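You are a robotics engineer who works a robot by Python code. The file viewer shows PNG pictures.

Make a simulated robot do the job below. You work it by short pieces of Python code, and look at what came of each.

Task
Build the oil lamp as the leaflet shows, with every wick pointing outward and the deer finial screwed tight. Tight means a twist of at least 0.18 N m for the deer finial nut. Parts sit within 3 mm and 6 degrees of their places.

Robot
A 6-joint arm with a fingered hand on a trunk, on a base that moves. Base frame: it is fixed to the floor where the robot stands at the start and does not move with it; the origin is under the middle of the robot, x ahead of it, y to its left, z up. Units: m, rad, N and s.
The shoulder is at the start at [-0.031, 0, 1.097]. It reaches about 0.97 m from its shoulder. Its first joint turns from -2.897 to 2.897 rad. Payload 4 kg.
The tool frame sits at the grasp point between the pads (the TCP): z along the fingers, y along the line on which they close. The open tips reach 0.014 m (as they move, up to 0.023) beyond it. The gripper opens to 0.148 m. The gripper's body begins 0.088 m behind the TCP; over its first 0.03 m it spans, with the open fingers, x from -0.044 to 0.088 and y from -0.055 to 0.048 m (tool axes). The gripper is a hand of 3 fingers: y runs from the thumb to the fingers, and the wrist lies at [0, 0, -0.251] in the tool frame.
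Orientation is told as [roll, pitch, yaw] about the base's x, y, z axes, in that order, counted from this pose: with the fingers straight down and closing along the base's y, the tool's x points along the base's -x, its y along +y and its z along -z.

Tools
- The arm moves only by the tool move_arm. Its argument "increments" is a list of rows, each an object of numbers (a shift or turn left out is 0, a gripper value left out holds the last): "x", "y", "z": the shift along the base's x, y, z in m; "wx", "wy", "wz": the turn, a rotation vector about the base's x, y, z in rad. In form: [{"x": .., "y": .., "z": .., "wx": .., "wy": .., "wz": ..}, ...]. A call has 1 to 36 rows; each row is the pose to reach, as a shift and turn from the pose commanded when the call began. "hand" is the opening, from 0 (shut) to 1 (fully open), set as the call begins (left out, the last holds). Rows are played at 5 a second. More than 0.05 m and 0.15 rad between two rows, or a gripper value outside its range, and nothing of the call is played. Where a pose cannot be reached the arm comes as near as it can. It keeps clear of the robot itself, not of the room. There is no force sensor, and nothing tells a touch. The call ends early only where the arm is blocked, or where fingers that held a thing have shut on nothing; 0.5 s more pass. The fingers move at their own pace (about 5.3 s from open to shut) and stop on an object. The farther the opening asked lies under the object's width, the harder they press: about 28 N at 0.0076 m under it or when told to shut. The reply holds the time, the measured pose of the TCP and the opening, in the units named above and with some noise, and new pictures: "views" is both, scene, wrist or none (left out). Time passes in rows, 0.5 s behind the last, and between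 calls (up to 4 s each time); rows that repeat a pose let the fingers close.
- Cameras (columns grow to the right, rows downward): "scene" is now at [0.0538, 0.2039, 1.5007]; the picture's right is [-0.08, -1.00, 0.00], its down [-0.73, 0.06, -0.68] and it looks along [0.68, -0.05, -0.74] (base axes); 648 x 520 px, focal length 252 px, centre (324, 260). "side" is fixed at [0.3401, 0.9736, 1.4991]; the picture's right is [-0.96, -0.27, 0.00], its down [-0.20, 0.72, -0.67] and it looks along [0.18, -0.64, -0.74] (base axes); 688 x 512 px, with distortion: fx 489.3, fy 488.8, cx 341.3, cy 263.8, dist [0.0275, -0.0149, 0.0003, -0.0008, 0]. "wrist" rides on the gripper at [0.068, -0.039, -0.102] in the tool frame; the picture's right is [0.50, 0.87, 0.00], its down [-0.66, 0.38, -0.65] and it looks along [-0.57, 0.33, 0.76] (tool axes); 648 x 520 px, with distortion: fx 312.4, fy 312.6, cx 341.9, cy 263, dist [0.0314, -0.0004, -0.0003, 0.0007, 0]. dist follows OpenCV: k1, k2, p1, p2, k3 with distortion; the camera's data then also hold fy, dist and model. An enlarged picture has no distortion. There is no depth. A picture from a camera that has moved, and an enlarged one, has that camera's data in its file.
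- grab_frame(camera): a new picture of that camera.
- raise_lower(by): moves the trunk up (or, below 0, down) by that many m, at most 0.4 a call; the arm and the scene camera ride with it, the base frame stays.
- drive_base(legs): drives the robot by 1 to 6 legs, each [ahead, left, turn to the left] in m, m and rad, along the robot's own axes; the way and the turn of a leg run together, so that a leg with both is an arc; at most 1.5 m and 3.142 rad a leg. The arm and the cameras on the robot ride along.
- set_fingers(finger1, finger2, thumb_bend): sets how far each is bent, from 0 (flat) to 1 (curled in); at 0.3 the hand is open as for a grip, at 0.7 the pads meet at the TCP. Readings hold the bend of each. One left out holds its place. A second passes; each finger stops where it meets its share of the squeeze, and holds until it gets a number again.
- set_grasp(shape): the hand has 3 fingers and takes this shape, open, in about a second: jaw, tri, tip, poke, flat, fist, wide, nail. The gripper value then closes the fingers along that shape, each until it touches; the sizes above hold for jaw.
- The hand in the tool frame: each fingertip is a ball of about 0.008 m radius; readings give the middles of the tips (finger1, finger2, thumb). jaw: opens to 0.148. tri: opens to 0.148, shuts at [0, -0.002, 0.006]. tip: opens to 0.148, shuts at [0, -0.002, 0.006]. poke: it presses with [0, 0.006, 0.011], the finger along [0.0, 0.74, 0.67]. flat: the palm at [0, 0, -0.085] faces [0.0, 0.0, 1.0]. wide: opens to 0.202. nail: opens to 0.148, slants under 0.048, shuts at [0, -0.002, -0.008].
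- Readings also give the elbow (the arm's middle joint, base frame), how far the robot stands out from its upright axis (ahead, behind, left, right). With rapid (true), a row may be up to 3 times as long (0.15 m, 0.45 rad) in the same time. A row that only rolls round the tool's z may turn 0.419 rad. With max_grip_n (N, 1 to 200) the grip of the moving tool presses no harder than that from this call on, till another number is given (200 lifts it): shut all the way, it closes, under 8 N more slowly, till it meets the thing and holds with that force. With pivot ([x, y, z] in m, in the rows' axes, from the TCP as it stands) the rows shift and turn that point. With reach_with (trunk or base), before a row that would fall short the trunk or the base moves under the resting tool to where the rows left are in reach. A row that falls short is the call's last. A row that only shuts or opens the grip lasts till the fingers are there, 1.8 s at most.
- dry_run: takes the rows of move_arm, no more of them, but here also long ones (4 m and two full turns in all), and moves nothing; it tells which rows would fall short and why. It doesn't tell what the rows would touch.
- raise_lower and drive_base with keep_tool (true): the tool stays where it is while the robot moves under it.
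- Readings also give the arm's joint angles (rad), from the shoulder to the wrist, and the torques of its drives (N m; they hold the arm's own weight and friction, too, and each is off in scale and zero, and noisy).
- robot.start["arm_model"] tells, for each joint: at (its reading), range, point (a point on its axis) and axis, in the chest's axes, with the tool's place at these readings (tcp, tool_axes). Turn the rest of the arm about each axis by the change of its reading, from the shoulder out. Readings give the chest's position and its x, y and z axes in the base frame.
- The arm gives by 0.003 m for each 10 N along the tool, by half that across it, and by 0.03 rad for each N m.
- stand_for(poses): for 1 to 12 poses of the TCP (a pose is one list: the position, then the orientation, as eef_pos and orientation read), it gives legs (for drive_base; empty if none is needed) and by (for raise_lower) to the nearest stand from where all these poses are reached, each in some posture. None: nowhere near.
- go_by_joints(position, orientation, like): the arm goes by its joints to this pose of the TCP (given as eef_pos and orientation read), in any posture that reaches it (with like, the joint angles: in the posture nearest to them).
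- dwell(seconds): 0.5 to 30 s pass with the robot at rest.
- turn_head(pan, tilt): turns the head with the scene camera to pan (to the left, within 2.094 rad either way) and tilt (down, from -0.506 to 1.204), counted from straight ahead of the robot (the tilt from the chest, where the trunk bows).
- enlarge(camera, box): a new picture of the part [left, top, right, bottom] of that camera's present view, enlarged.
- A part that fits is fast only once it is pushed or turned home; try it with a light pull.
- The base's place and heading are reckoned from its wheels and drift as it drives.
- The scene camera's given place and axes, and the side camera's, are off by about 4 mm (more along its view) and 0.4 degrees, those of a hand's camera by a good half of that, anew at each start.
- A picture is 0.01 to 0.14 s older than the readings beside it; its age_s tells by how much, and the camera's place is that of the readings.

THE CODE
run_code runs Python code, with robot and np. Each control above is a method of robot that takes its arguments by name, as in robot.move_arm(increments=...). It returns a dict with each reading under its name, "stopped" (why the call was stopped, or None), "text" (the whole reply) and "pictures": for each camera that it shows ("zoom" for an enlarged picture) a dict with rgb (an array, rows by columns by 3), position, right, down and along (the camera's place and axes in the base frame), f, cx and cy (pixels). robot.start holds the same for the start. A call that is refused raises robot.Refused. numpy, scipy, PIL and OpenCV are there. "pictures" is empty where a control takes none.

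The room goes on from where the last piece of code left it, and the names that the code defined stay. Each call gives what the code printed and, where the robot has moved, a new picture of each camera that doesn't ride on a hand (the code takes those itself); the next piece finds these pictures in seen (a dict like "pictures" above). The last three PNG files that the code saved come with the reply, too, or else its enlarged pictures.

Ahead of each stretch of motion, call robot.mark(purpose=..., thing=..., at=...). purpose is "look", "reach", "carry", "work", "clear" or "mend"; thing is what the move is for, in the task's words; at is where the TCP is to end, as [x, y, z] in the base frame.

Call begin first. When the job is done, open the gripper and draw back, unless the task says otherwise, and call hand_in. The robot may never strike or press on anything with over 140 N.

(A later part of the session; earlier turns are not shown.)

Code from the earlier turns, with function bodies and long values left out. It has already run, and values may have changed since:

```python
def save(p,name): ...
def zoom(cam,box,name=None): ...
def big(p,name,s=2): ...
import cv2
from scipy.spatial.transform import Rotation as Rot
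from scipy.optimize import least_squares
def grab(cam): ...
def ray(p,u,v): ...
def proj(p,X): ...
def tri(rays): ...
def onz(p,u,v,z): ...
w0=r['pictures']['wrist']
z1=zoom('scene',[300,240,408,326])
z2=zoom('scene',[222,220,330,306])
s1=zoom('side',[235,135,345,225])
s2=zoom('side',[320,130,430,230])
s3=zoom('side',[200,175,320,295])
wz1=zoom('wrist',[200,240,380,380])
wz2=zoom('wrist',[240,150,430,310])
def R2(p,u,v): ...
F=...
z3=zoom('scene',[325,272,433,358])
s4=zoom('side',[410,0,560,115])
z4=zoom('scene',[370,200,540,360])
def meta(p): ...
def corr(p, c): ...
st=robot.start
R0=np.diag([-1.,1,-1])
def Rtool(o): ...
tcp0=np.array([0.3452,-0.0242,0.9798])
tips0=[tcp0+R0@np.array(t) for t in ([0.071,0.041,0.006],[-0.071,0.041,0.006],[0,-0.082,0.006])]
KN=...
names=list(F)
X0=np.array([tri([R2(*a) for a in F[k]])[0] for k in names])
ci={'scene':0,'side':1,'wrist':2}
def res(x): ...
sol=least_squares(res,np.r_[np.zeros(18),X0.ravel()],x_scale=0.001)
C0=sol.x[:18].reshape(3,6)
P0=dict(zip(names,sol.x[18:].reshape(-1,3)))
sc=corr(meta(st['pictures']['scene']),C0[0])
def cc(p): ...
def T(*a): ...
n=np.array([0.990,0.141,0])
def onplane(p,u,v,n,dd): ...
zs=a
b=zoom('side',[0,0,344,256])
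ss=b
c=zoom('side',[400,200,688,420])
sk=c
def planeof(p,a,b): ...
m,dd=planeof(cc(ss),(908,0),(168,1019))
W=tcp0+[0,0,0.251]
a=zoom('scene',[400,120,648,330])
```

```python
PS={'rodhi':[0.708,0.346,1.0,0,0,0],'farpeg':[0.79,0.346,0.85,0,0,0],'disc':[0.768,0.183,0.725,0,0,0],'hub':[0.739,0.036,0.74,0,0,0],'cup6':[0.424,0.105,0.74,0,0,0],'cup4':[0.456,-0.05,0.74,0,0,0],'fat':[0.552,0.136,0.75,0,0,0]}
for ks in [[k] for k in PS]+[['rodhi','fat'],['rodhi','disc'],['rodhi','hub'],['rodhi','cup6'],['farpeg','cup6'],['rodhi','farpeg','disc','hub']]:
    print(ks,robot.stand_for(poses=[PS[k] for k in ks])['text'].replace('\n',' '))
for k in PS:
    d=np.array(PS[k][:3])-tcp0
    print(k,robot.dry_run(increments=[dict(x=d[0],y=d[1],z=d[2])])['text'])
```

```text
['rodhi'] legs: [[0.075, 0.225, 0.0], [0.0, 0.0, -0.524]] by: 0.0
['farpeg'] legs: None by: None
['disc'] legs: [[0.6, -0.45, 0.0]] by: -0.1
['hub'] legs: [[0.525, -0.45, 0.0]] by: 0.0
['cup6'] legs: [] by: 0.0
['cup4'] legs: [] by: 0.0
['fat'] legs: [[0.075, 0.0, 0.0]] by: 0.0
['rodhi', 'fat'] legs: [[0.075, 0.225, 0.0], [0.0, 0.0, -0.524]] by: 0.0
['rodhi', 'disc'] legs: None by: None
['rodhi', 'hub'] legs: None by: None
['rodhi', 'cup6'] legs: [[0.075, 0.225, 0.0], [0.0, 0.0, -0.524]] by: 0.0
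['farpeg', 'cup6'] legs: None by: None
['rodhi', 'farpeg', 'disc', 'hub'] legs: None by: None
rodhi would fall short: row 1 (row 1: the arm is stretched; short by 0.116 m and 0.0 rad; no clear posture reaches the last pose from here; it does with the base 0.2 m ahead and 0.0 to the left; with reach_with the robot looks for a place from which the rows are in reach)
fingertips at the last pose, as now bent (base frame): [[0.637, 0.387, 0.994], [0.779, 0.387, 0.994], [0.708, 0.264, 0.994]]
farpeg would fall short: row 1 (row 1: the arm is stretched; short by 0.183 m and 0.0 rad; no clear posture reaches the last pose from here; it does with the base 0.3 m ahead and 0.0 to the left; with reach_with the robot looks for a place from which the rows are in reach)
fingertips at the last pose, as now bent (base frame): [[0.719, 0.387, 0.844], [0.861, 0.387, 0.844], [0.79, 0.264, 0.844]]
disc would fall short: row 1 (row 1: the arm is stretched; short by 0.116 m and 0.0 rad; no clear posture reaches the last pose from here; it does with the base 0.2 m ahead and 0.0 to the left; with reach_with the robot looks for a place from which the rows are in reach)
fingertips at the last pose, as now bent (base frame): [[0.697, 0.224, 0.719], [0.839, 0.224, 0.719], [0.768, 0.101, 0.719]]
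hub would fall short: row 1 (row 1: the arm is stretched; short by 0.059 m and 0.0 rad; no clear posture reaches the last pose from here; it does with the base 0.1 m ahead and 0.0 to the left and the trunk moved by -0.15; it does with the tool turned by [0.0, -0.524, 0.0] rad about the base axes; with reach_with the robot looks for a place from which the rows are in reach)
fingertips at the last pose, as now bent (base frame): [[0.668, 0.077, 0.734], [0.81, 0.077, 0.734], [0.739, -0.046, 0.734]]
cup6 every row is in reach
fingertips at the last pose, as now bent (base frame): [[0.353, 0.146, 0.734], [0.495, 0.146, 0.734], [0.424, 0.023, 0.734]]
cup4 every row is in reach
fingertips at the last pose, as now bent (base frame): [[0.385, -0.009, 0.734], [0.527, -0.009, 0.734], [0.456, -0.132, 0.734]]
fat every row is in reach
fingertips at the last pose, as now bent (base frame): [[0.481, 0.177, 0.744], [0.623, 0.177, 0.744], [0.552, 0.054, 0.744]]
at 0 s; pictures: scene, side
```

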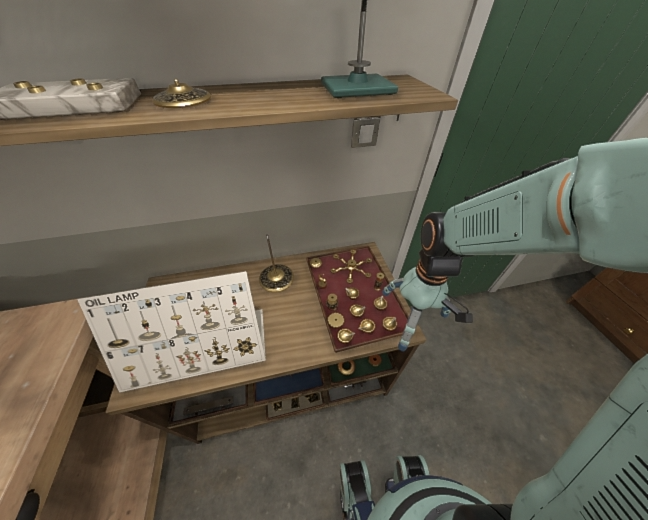

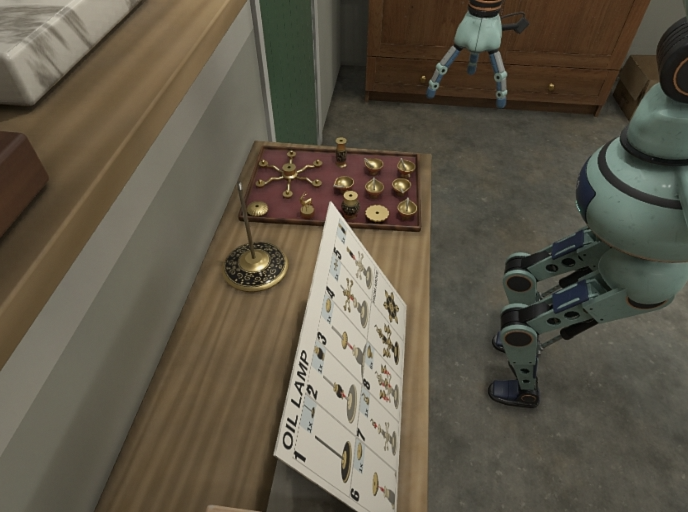

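```python
robot.mark(purpose='reach',thing='oil lamp parts (take a stand at the table)',at=[0.345,-0.024,0.83])
r=robot.raise_lower(by=-0.15); print(r['text'])
print(meta(grab('scene')));print(meta(grab('wrist')))
```

```text
time_s: 2.4
eef_pos: [0.3452, -0.0228, 0.8305]
orientation: [0.0, -0.002, -0.001]
gripper_width: 0.148
shape: jaw
bend: [0.3, 0.3, 0.3]
fingertips: [[0.071, 0.0411, 0.0059], [-0.0706, 0.0404, 0.0054], [-0.0005, -0.0818, 0.0066]]
joint angles: [0.072, -0.014, 0.0, 2.183, 0.023, 0.754, -1.656]
joint torques: [0.66, -9.71, -0.48, -4.55, -0.03, -0.09, 0.02]
elbow: [0.0838, -0.002, 1.3071]
trunk travel left (down, up): [-0.099, 0.218]
robot x, y, heading: [-0.0086, -0.0041, 0.003]
stands out: [0.428, 0.317, 0.34, 0.26]
chest position: [-0.0617, -0.001, 0.9547]
chest axes: [[0.9763, 0.0, -0.2164], [0.0, 1.0, 0.0], [0.2164, 0.0, 0.9763]]
head pan, tilt: [-0.077, 0.827]
{'position': array([0.0751, 0.2038, 1.3501]), 'right': array([-0.0767, -0.9971,  0.    ]), 'down': array([-0.7338,  0.0565, -0.6771]), 'along': array([ 0.6751, -0.0519, -0.7359]), 'f': 251.5, 'cx': 324.0, 'cy': 260.0, 'age_s': 0.016}
{'position': array([ 0.2771, -0.0634,  0.9315]), 'right': array([-0.5002,  0.8659,  0.001 ]), 'down': array([0.6549, 0.3776, 0.6546]), 'along': array([ 0.5665,  0.3282, -0.7559]), 'f': 312.4, 'cx': 341.9, 'cy': 263.0, 'fy': 312.6, 'dist': array([ 0.0314, -0.0004, -0.0003,  0.0007,  0.    ]), 'model': 'radial', 'age_s': 0.028}
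at 2 s; pictures: scene, side
```

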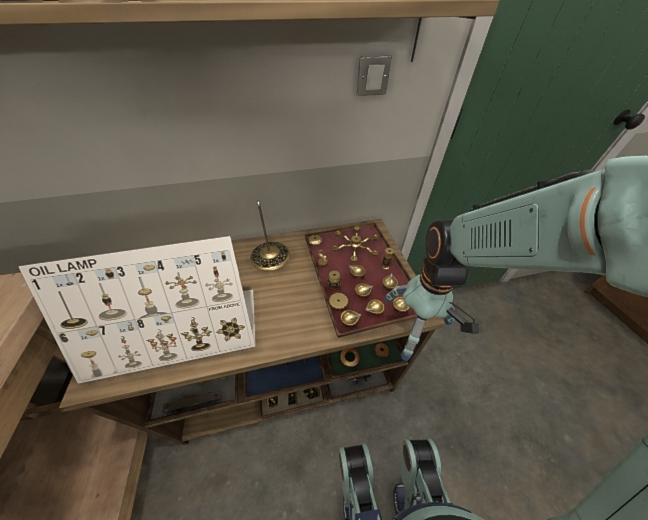

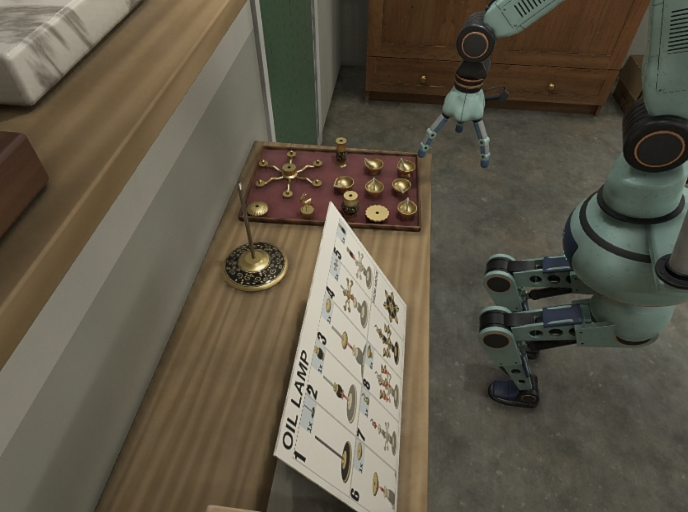

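```python
tv=np.array([-0.141,0.990,0])
def Z(cam,box,name=None):
    p=zoom(cam,box);p['cam']=cam
    if name: big(p,name)
    return p
k1=Z('scene',[170,310,470,520],'a.png'); k2=Z('side',[400,150,688,420],'b.png')
w1=grab('wrist');w1['cam']='wrist';big(w1,'c.png')
sc1=grab('scene');sc1['cam']='scene'
for uv in [(393,391),(185,443)]:
    X=onz(cc(sc1),*uv,0);print(X,X@n,X@tv)
```

```text
[ 0.42   -0.1636  0.    ] 0.3927569799343964 -0.2212378454630094
[0.2853 0.798  0.    ] 0.3949448882086816 0.7498369038687
at 2 s; pictures: a.png, b.png, c.png
```

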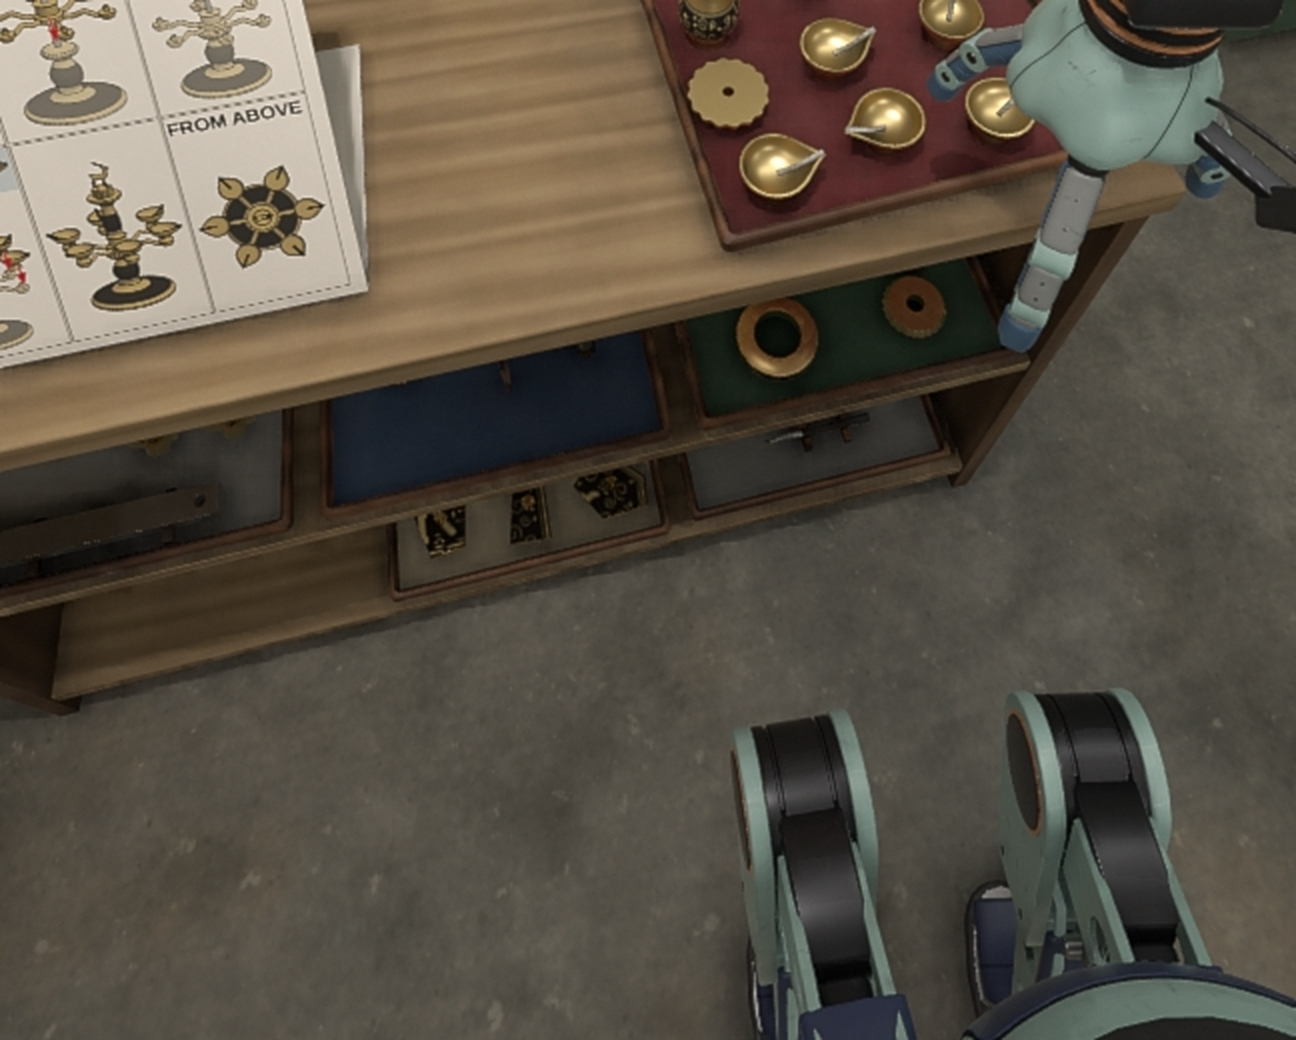

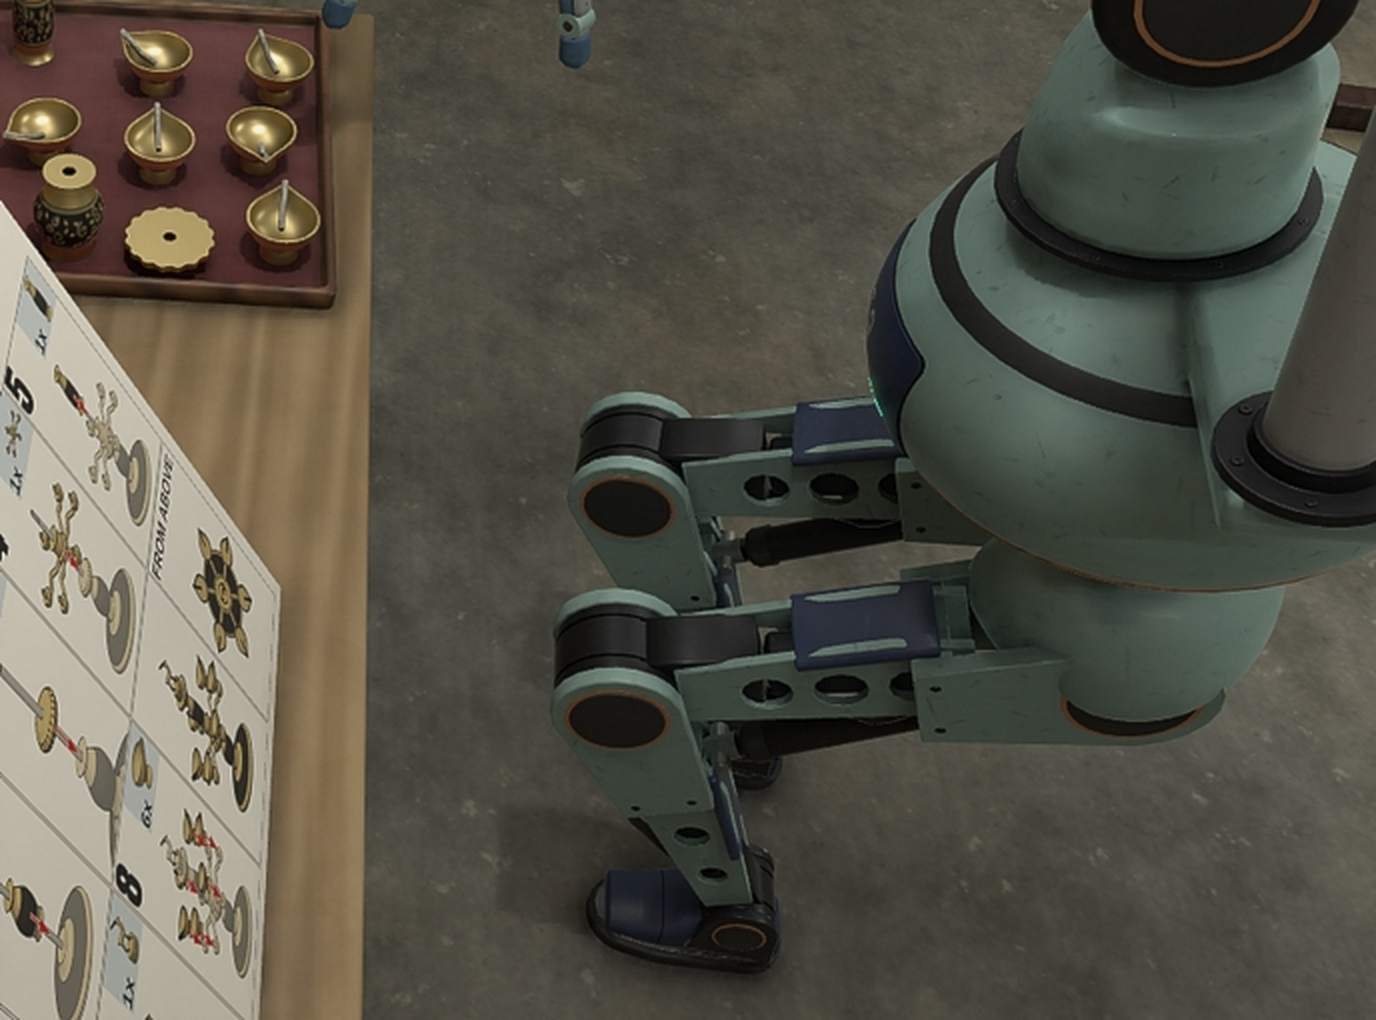

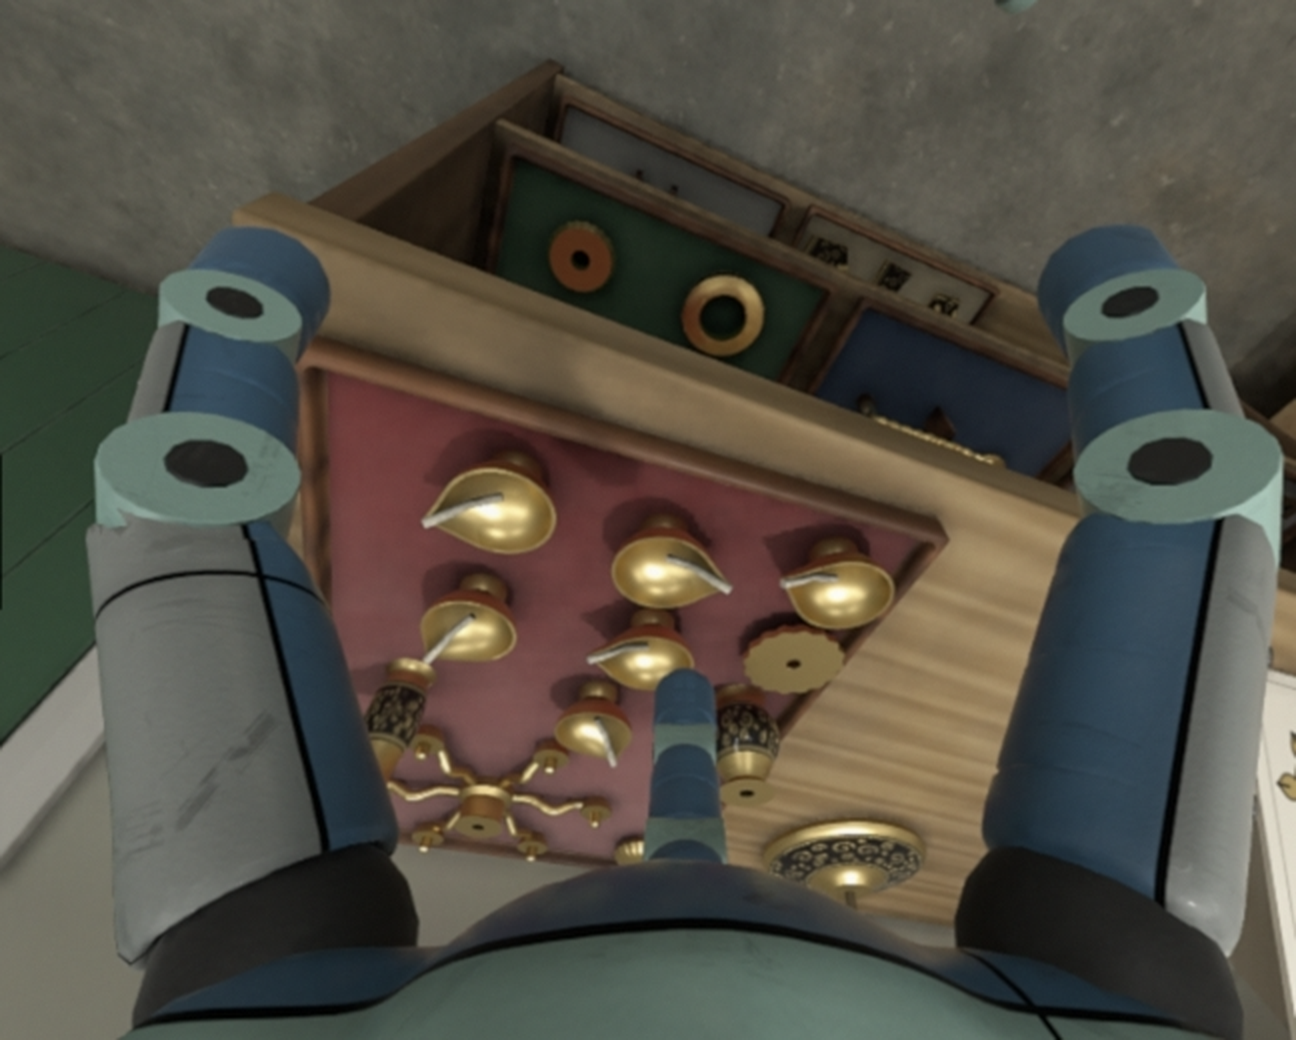

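```python
print('right knee inner cap centre',T((k1,1024,772),(k2,626,508)))
print('left knee outer cap centre',T((k1,741,812),(k2,616,719)))
X=T((k1,741,812),(k2,616,719))[0]
print('front',onplane(cc(k2),552/2,712/2,np.array([0,1,0]),X[1]))
print('belly',onplane(cc(k2),866/2,350/2,np.array([0,1,0]),0.02))
wa=Z('wrist',[320,280,460,410],'a.png'); wb=Z('wrist',[170,320,320,440],'b.png'); wc=Z('wrist',[200,210,380,350],'c.png')
```

```text
right knee inner cap centre (array([ 0.1381, -0.0606,  0.3543]), [np.float64(0.0006687131304339189), np.float64(0.0006687131304339146)])
left knee outer cap centre (array([0.1324, 0.1459, 0.357 ]), [np.float64(0.0014416041142691224), np.float64(0.0014416041142691228)])
front [0.1778 0.1459 0.3488]
belly [0.0483 0.02   0.6393]
at 2 s; pictures: a.png, b.png, c.png
```

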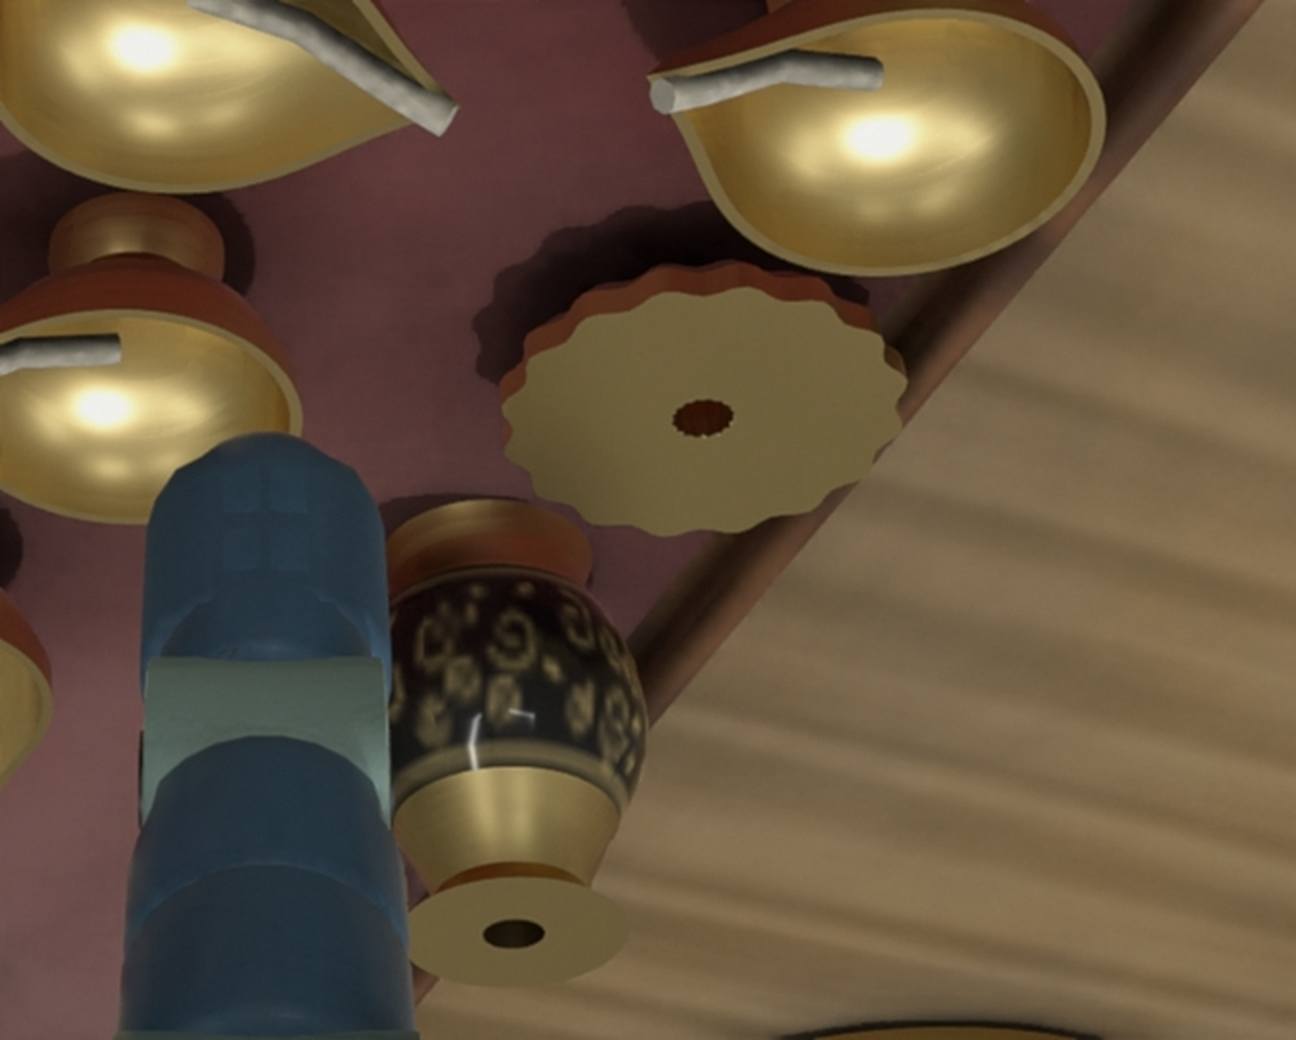

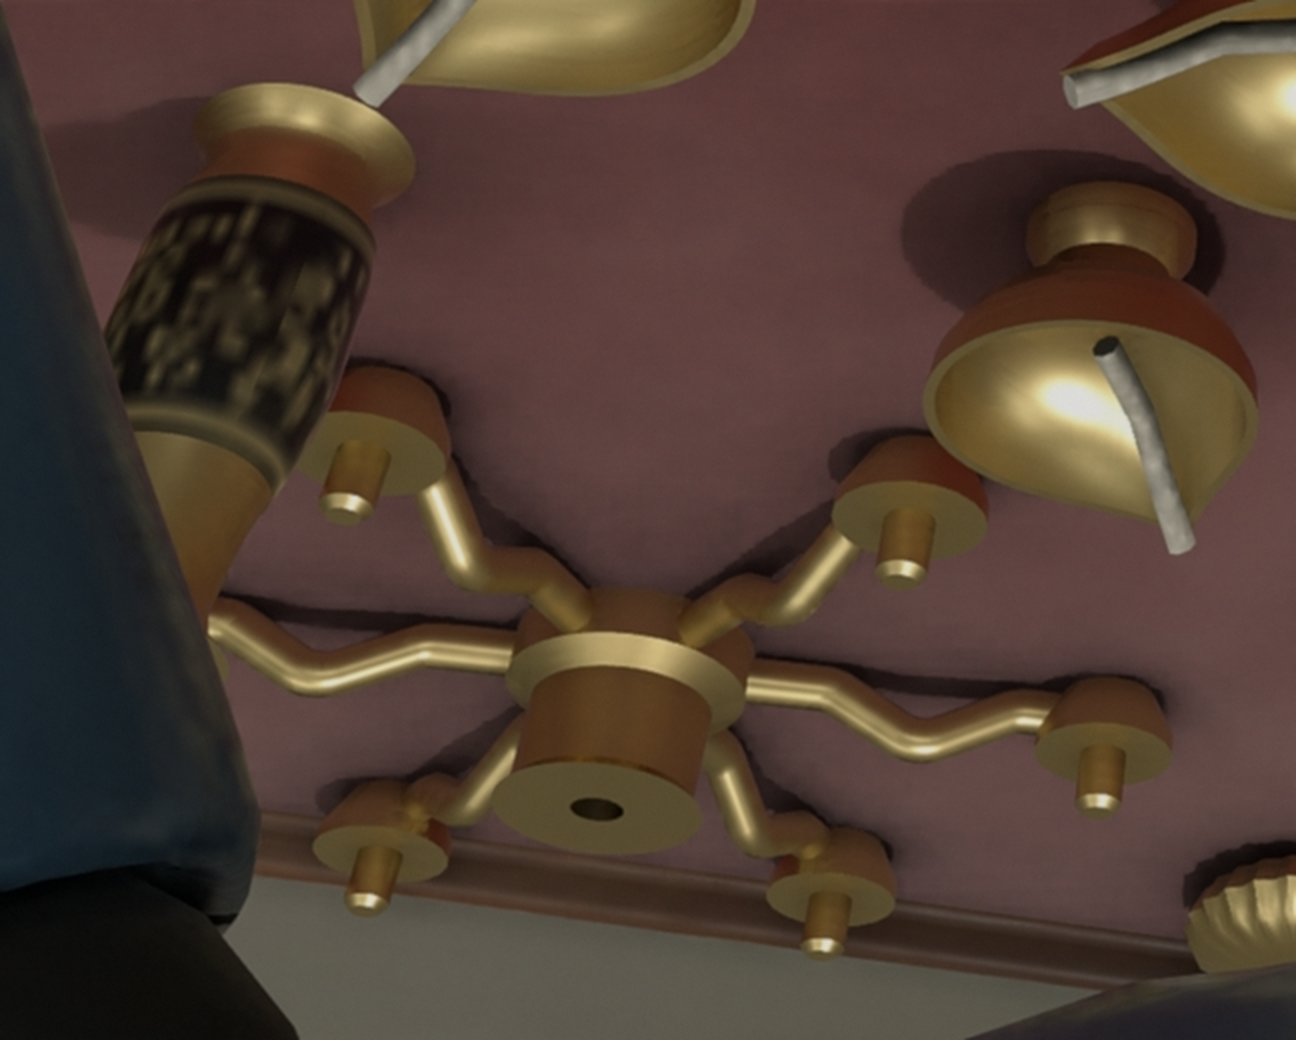

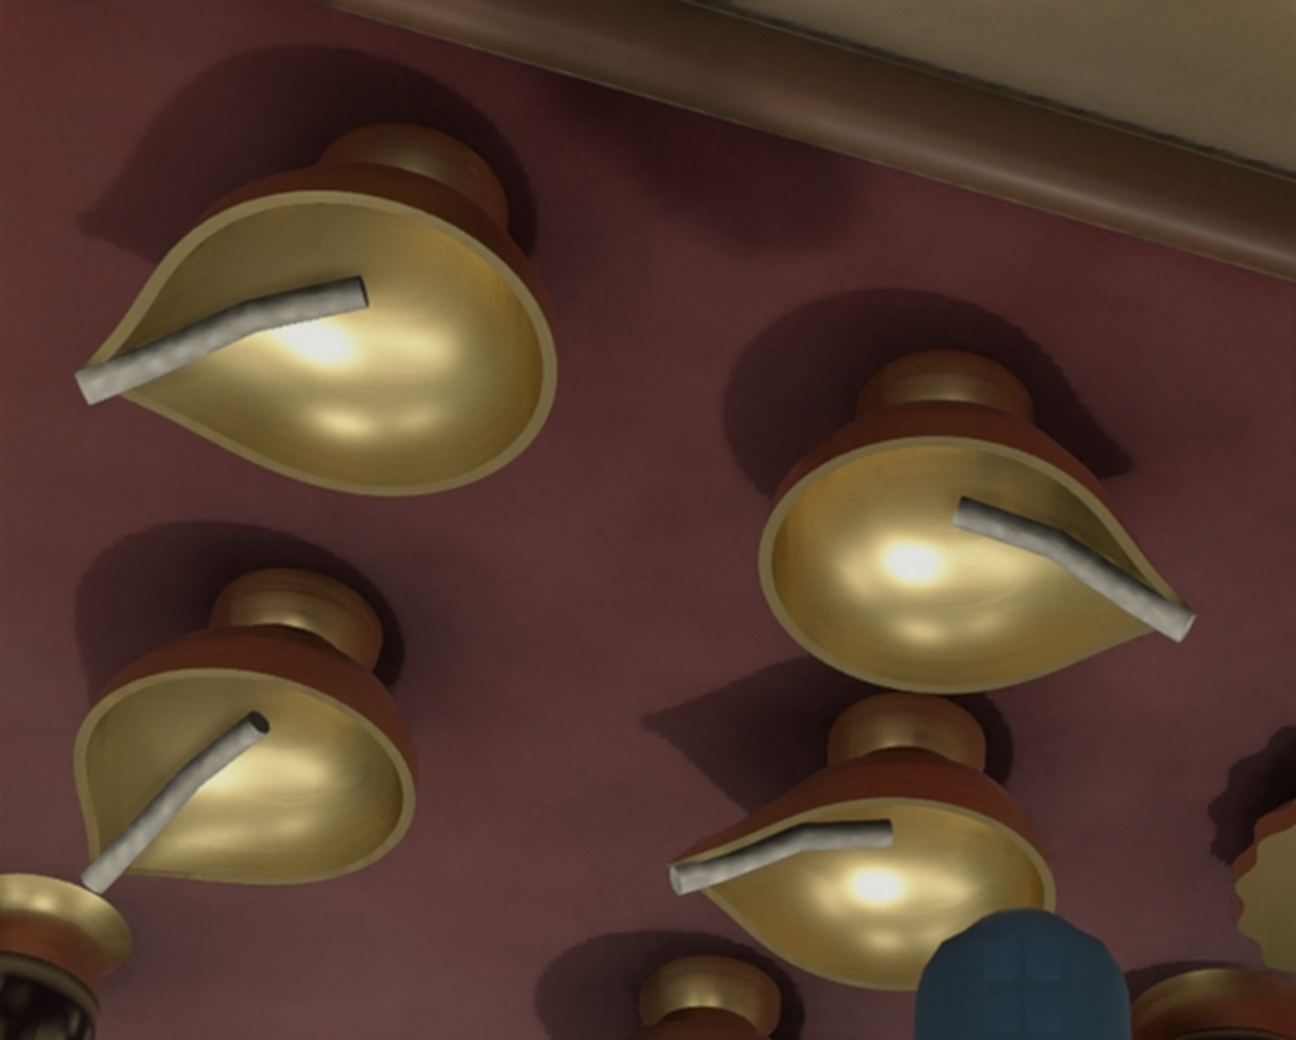

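```python
def sil(p,u,v,ax):
    o,d=R2(cc(p),u,v); h=d[:2]; s=(np.array(ax[:2])-o[:2])@h/(h@h); X=o+s*d
    return np.array([np.linalg.norm(X[:2]-ax[:2]),X[2]])
def near(p,u,v,ax,r):
    o,d=R2(cc(p),u,v); h=d[:2]; s=(np.array(ax[:2])-o[:2])@h/(h@h); m=np.linalg.norm((o+s*d)[:2]-ax[:2])
    s-=np.sqrt(max(r*r-m*m,0))/np.linalg.norm(h); return (o+s*d)[2]
def rad(p,a,b,ax): return (sil(p,*a,ax)+sil(p,*b,ax))/2
print('check',[proj(cc(p),P0[k])[0]*2 for p,k in [(wa,'fat'),(wa,'plate'),(wb,'hub'),(wc,'c4o'),(wc,'c5o')]])
f=P0['fat'];print('fat hole',rad(wa,(483,934),(545,933),f),'top',rad(s2,(368,667),(511,667),f),'belly',rad(s2,(342,775),(535,775),f),'foot',rad(wa,(385,560),(592,552),f),'neck',rad(wa,(436,890),(590,887),f),'shoulder',rad(wa,(393,825),(620,822),f), 'bottom',near(wa,485,500,f,0.019))
f=P0['plate'];print('plate',rad(wa,(503,415),(908,415),f),'hole',rad(wa,(672,420),(734,416),f),'edge',near(wa,700,266,f,0.0290),near(wa,700,293,f,0.029))
f=P0['hub'];print('hub top',rad(wb,(493,800),(702,816),f),'hole',rad(wb,(570,807),(623,811),f),'neck',rad(wb,(522,735),(705,755),f),'flange',rad(wb,(506,680),(746,700),f),'neck z',near(wb,625,667,f,0.0165),near(wb,610,757,f,0.0165),'bottom',near(wb,635,588,f,0.02))
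f=P0['p4'];print('peg',rad(wb,(880,540),(932,542),f),'seat',rad(wb,(833,514),(988,524),f),'top',rad(wb,(883,578),(917,580),f))
f=P0['slim'];print('slim top',rad(s1,(1203,63),(1328,63),f),'belly',rad(s1,(1204,225),(1330,225),f),'foot',rad(s1,(1203,328),(1330,328),f),'neck',rad(s1,(1226,100),(1306,100),f))
f=P0['disc'];print('disc',rad(s1,(198,835),(442,832),f),rad(z1,(119,278),(264,274),f),'hole',rad(s1,(294,805),(335,803),f))
f=P0['rodtop'];print('rod',rad(s1,(120,722),(167,712),f),'thread',rad(s1,(93,585),(140,576),f),'thread end',near(s1,127,629,f,0.004))
f=P0['c5i'];print('cup rim',rad(s2,(863,553),(1054,557),f),'foot',rad(wc,(857,405),(1033,412),f))
f=P0['c1i'];print('cup rim',rad(wb,(923,400),(1258,420),f),'foot',rad(wb,(1027,235),(1197,245),f),'bottom',near(wb,1115,181,f,0.0125))
dt,e=T((z1,272,523),(s1,882,841));print('nut top',dt,e,rad(s1,(806,841),(958,841),dt),rad(s1,(803,880),(964,880),dt),near(s1,885,953,dt,0.0175))
print('horn',T((z1,288,413),(s1,899,648)),T((z1,277,435),(s1,899,648)),T((z1,288,413),(s1,870,624)),'nose',T((z1,219,421),(s1,790,735)),'tail',T((z1,309,487),(s1,930,713)))
o,d=R2(cc(k2),1150,590);print('torso',np.linalg.norm(np.cross(np.array([-0.125,0,0.65])-o,d)),d)
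```

```text
check [array([513.2911, 956.9323]), array([702.7475, 438.6169]), array([591.1149, 832.354 ]), array([ 72.9323, 410.4418]), array([1189.1432,  649.4437])]
fat hole [0.0043 0.7657] top [0.016  0.7689] belly [0.022  0.7372] foot [0.0162 0.7053] neck [0.0108 0.7593] shoulder [0.0162 0.7498] bottom 0.7076033172187888
plate [0.0271 0.7231] hole [0.0042 0.7218] edge 0.7190511191428826 0.7235023250247927
hub top [0.0166 0.734 ] hole [0.0042 0.7339] neck [0.0149 0.7236] flange [0.0197 0.7144] neck z 0.7179298434898227 0.7325835340175371 bottom 0.7062301064420428
peg [0.0039 0.7191] seat [0.0118 0.7156] top [0.0025 0.7252]
slim top [0.014  0.7812] belly [0.0144 0.7378] foot [0.0148 0.709 ] neck [0.009  0.7714]
disc [0.025  0.7182] [0.0254 0.7184] hole [0.0042 0.7259]
rod [0.0039 0.8974] thread [0.0038 0.926 ] thread end 0.9191297779221553
cup rim [0.0225 0.739 ] foot [0.0119 0.7039]
cup rim [0.0225 0.734 ] foot [0.0121 0.7065] bottom 0.7049649453266376
nut top [0.6496 0.1631 0.7268] [np.float64(2.553683283934153e-05), np.float64(2.5536832839307383e-05)] [0.0156 0.7271] [0.0167 0.7163] 0.7115783288605037
horn (array([0.6471, 0.1589, 0.7792]), [np.float64(0.0036942698955282406), np.float64(0.00369426989552843)]) (array([0.6437, 0.1618, 0.7785]), [np.float64(1.5392003679887284e-05), np.float64(1.5392003679907315e-05)]) (array([0.6511, 0.1578, 0.7799]), [np.float64(3.5047544669739254e-05), np.float64(3.5047544669473835e-05)]) nose (array([0.6616, 0.1788, 0.7655]), [np.float64(0.00016403130210488874), np.float64(0.00016403130210483762)]) tail (array([0.6416, 0.152 , 0.7541]), [np.float64(0.00016005837662802424), np.float64(0.00016005837662788543)])
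torso 0.13949041968265208 [-0.358  -0.6342 -0.6853]
at 2 s; pictures: none, as the robot has not moved
```

```python
for nm in 'w0 wz1 wz2 w1 wa wb wc z1 z3 k1 sc1 s1 k2'.split():
    p=globals()[nm];print(nm,p['position'],p['along'],p['age_s'],p['f'],p['cx'],p['cy'])
AM=robot.start['arm_model']
def fk(q,cpos,cax):
    Rm=np.eye(3);t=np.zeros(3);pts=[]
    for i in range(7):
        a=np.array(AM['axis'][i]);p=np.array(AM['point'][i]);pts.append(Rm@p+t)
        if np.linalg.norm(a)<0.5: continue
        Ri=Rot.from_rotvec(a/np.linalg.norm(a)*(q[i]-AM['at'][i])).as_matrix()
        t=Rm@(p-Ri@p)+t;Rm=Rm@Ri
    Cx=np.array(cax).T
    return cpos+Cx@(Rm@np.array(AM['tcp'])+t), Cx@Rm@np.array(AM['tool_axes']).T,[cpos+Cx@p for p in pts]
for rr in (robot.start,r):
    X,Rm,_=fk(rr['joint angles'],np.array(rr['chest position']),rr['chest axes']);print(X,rr['eef_pos'],Rot.from_matrix(Rm@R0).as_euler('xyz'))
w=grab('wrist');print(meta(w))
print(robot.dry_run(increments=[dict(x=0)]))
```

```text
w0 [ 0.2774 -0.0633  1.0822] [ 0.5665  0.328  -0.756 ] 0.019 312.4 341.9 263.0
wz1 [ 0.2774 -0.0633  1.0822] [ 0.5665  0.328  -0.756 ] 0.019 1129.7 510.1 90.7
wz2 [ 0.2774 -0.0633  1.0822] [ 0.5665  0.328  -0.756 ] 0.019 1018.8 346.4 366.5
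w1 [ 0.2771 -0.0634  0.9315] [ 0.5665  0.3282 -0.7559] 0.028 312.4 341.9 263.0
wa [ 0.2771 -0.0634  0.9315] [ 0.5665  0.3282 -0.7559] 0.028 1257.3 131.5 -68.0
wb [ 0.2771 -0.0634  0.9315] [ 0.5665  0.3282 -0.7559] 0.028 1362.8 742.9 -245.7
wc [ 0.2771 -0.0634  0.9315] [ 0.5665  0.3282 -0.7559] 0.028 1129.7 510.1 198.6
z1 [0.0538 0.2039 1.5007] [ 0.6751 -0.0519 -0.7359] 0.041 1508.8 144.0 122.0
z3 [0.0538 0.2039 1.5007] [ 0.6751 -0.0519 -0.7359] 0.041 1508.8 -6.0 -70.0
k1 [0.0751 0.2038 1.3501] [ 0.6751 -0.0519 -0.7359] 0.016 543.2 332.6 -41.6
sc1 [0.0751 0.2038 1.3501] [ 0.6751 -0.0519 -0.7359] 0.016 251.5 324.0 260.0
s1 [0.3401 0.9736 1.4991] [ 0.1802 -0.6426 -0.7447] 0.02 2771.7 633.8 729.2
k2 [0.3401 0.9736 1.4991] [ 0.1802 -0.6426 -0.7447] 0.029 925.1 16.9 214.9
[ 0.3449 -0.0242  0.9793] [0.3442, -0.0229, 0.9783] [ 0.0003 -0.0008 -0.0007]
[ 0.3445 -0.0255  0.8308] [0.3452, -0.0228, 0.8305] [ 0.     -0.0012 -0.0019]
{'position': array([ 0.2771, -0.0634,  0.9315]), 'right': array([-0.5002,  0.8659,  0.001 ]), 'down': array([0.6549, 0.3776, 0.6546]), 'along': array([ 0.5665,  0.3282, -0.7559]), 'f': 312.4, 'cx': 341.9, 'cy': 263.0, 'fy': 312.6, 'dist': array([ 0.0314, -0.0004, -0.0003,  0.0007,  0.    ]), 'model': 'radial', 'age_s': 0.028}
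{'stopped': None, 'text': 'every row is in reach\nfingertips at the last pose, as now bent (base frame): [[0.274, 0.017, 0.823], [0.416, 0.017, 0.823], [0.345, -0.106, 0.823]]', 'every row is in reach': '', 'fingertips at the last pose, as now bent (base frame)': [[0.274, 0.017, 0.823], [0.416, 0.017, 0.823], [0.345, -0.106, 0.823]], 'pictures': {}}
at 2 s; pictures: scene, side
```

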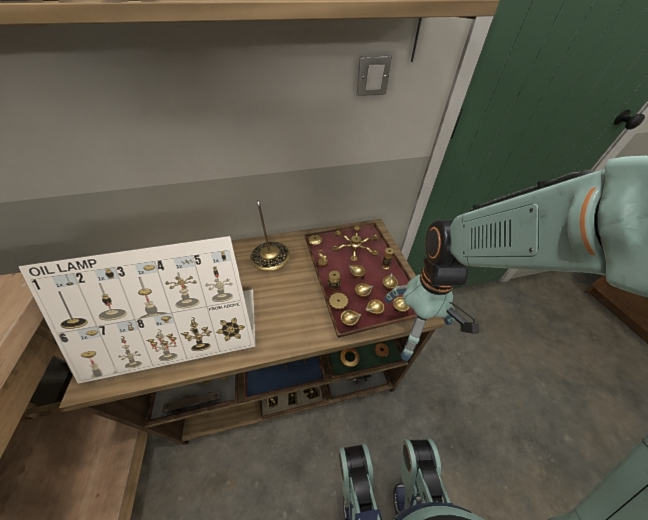

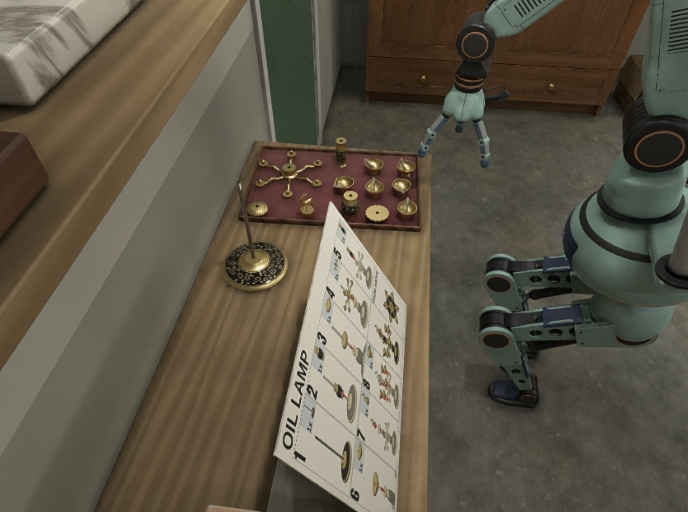

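```python
from scipy import ndimage as ndi
def blob(p,u,v,R=30,dark=True,frac=0.5):
    # centroid of dark blob near (u,v) given in doubled coords; returns doubled coords
    g=np.asarray(p['rgb']).astype(float).mean(2)
    if not dark: g=255-g
    u/=2;v/=2;R=int(R/2)+2
    x0,y0=max(int(u)-R,0),max(int(v)-R,0);sub=g[y0:int(v)+R+1,x0:int(u)+R+1]
    k=4;S=cv2.resize(sub,None,fx=k,fy=k,interpolation=cv2.INTER_CUBIC)
    cy,cx=int((v-y0)*k),int((u-x0)*k)
    lo=np.median(S[cy-6:cy+7,cx-6:cx+7]);yy,xx=np.indices(S.shape);rr=np.hypot(yy-cy,xx-cx)
    hi=np.median(S[(rr>(R-3)*k)&(rr<(R-1)*k)])
    lab,_=ndi.label(S<lo+frac*(hi-lo));m=ndi.binary_fill_holes(lab==lab[cy,cx])
    return (2*(x0+(xx[m].mean()+.5)/k),2*(y0+(yy[m].mean()+.5)/k))
print(proj(cc(k1),P0['plate'])*2,blob(k1,727.5,91,16))
s5=Z('side',[400,65,550,180],'a.png')
z5=Z('scene',[300,222,408,308],'b.png')
z6=Z('scene',[215,190,323,276],'c.png')
for uv in [(318,622),(248,762),(803,685),(814,838)]: print(blob(s4,*uv,24))
for k in ['disc','hub','slim','fat','plate']:
    e=proj(cc(z5),P0[k])[0]*2; print(k,e,blob(z5,*e,26))
```

```text
[[728.0138  91.0607]] (np.float64(728.3040540540541), np.float64(91.65033783783784))
(np.float64(318.3822648820007), np.float64(623.2057942937654))
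(np.float64(248.70831455610636), np.float64(761.969468228932))
(np.float64(802.9989898989899), np.float64(686.1095959595959))
(np.float64(814.7117012272535), np.float64(838.7686203977994))
disc [181.3589 194.5708] (np.float64(182.4683002056203), np.float64(197.30277587388622))
hub [674.149  203.4507] (np.float64(674.8924010217114), np.float64(205.3272669220945))
slim [1076.1372  349.7087] (np.float64(1076.3155042412818), np.float64(351.1814326107446))
fat [412.56  635.153] (np.float64(413.2725325884544), np.float64(636.924487895717))
plate [462.4724 944.0291] (np.float64(463.22491103202844), np.float64(945.8740213523132))
at 2 s; pictures: a.png, b.png, c.png
```

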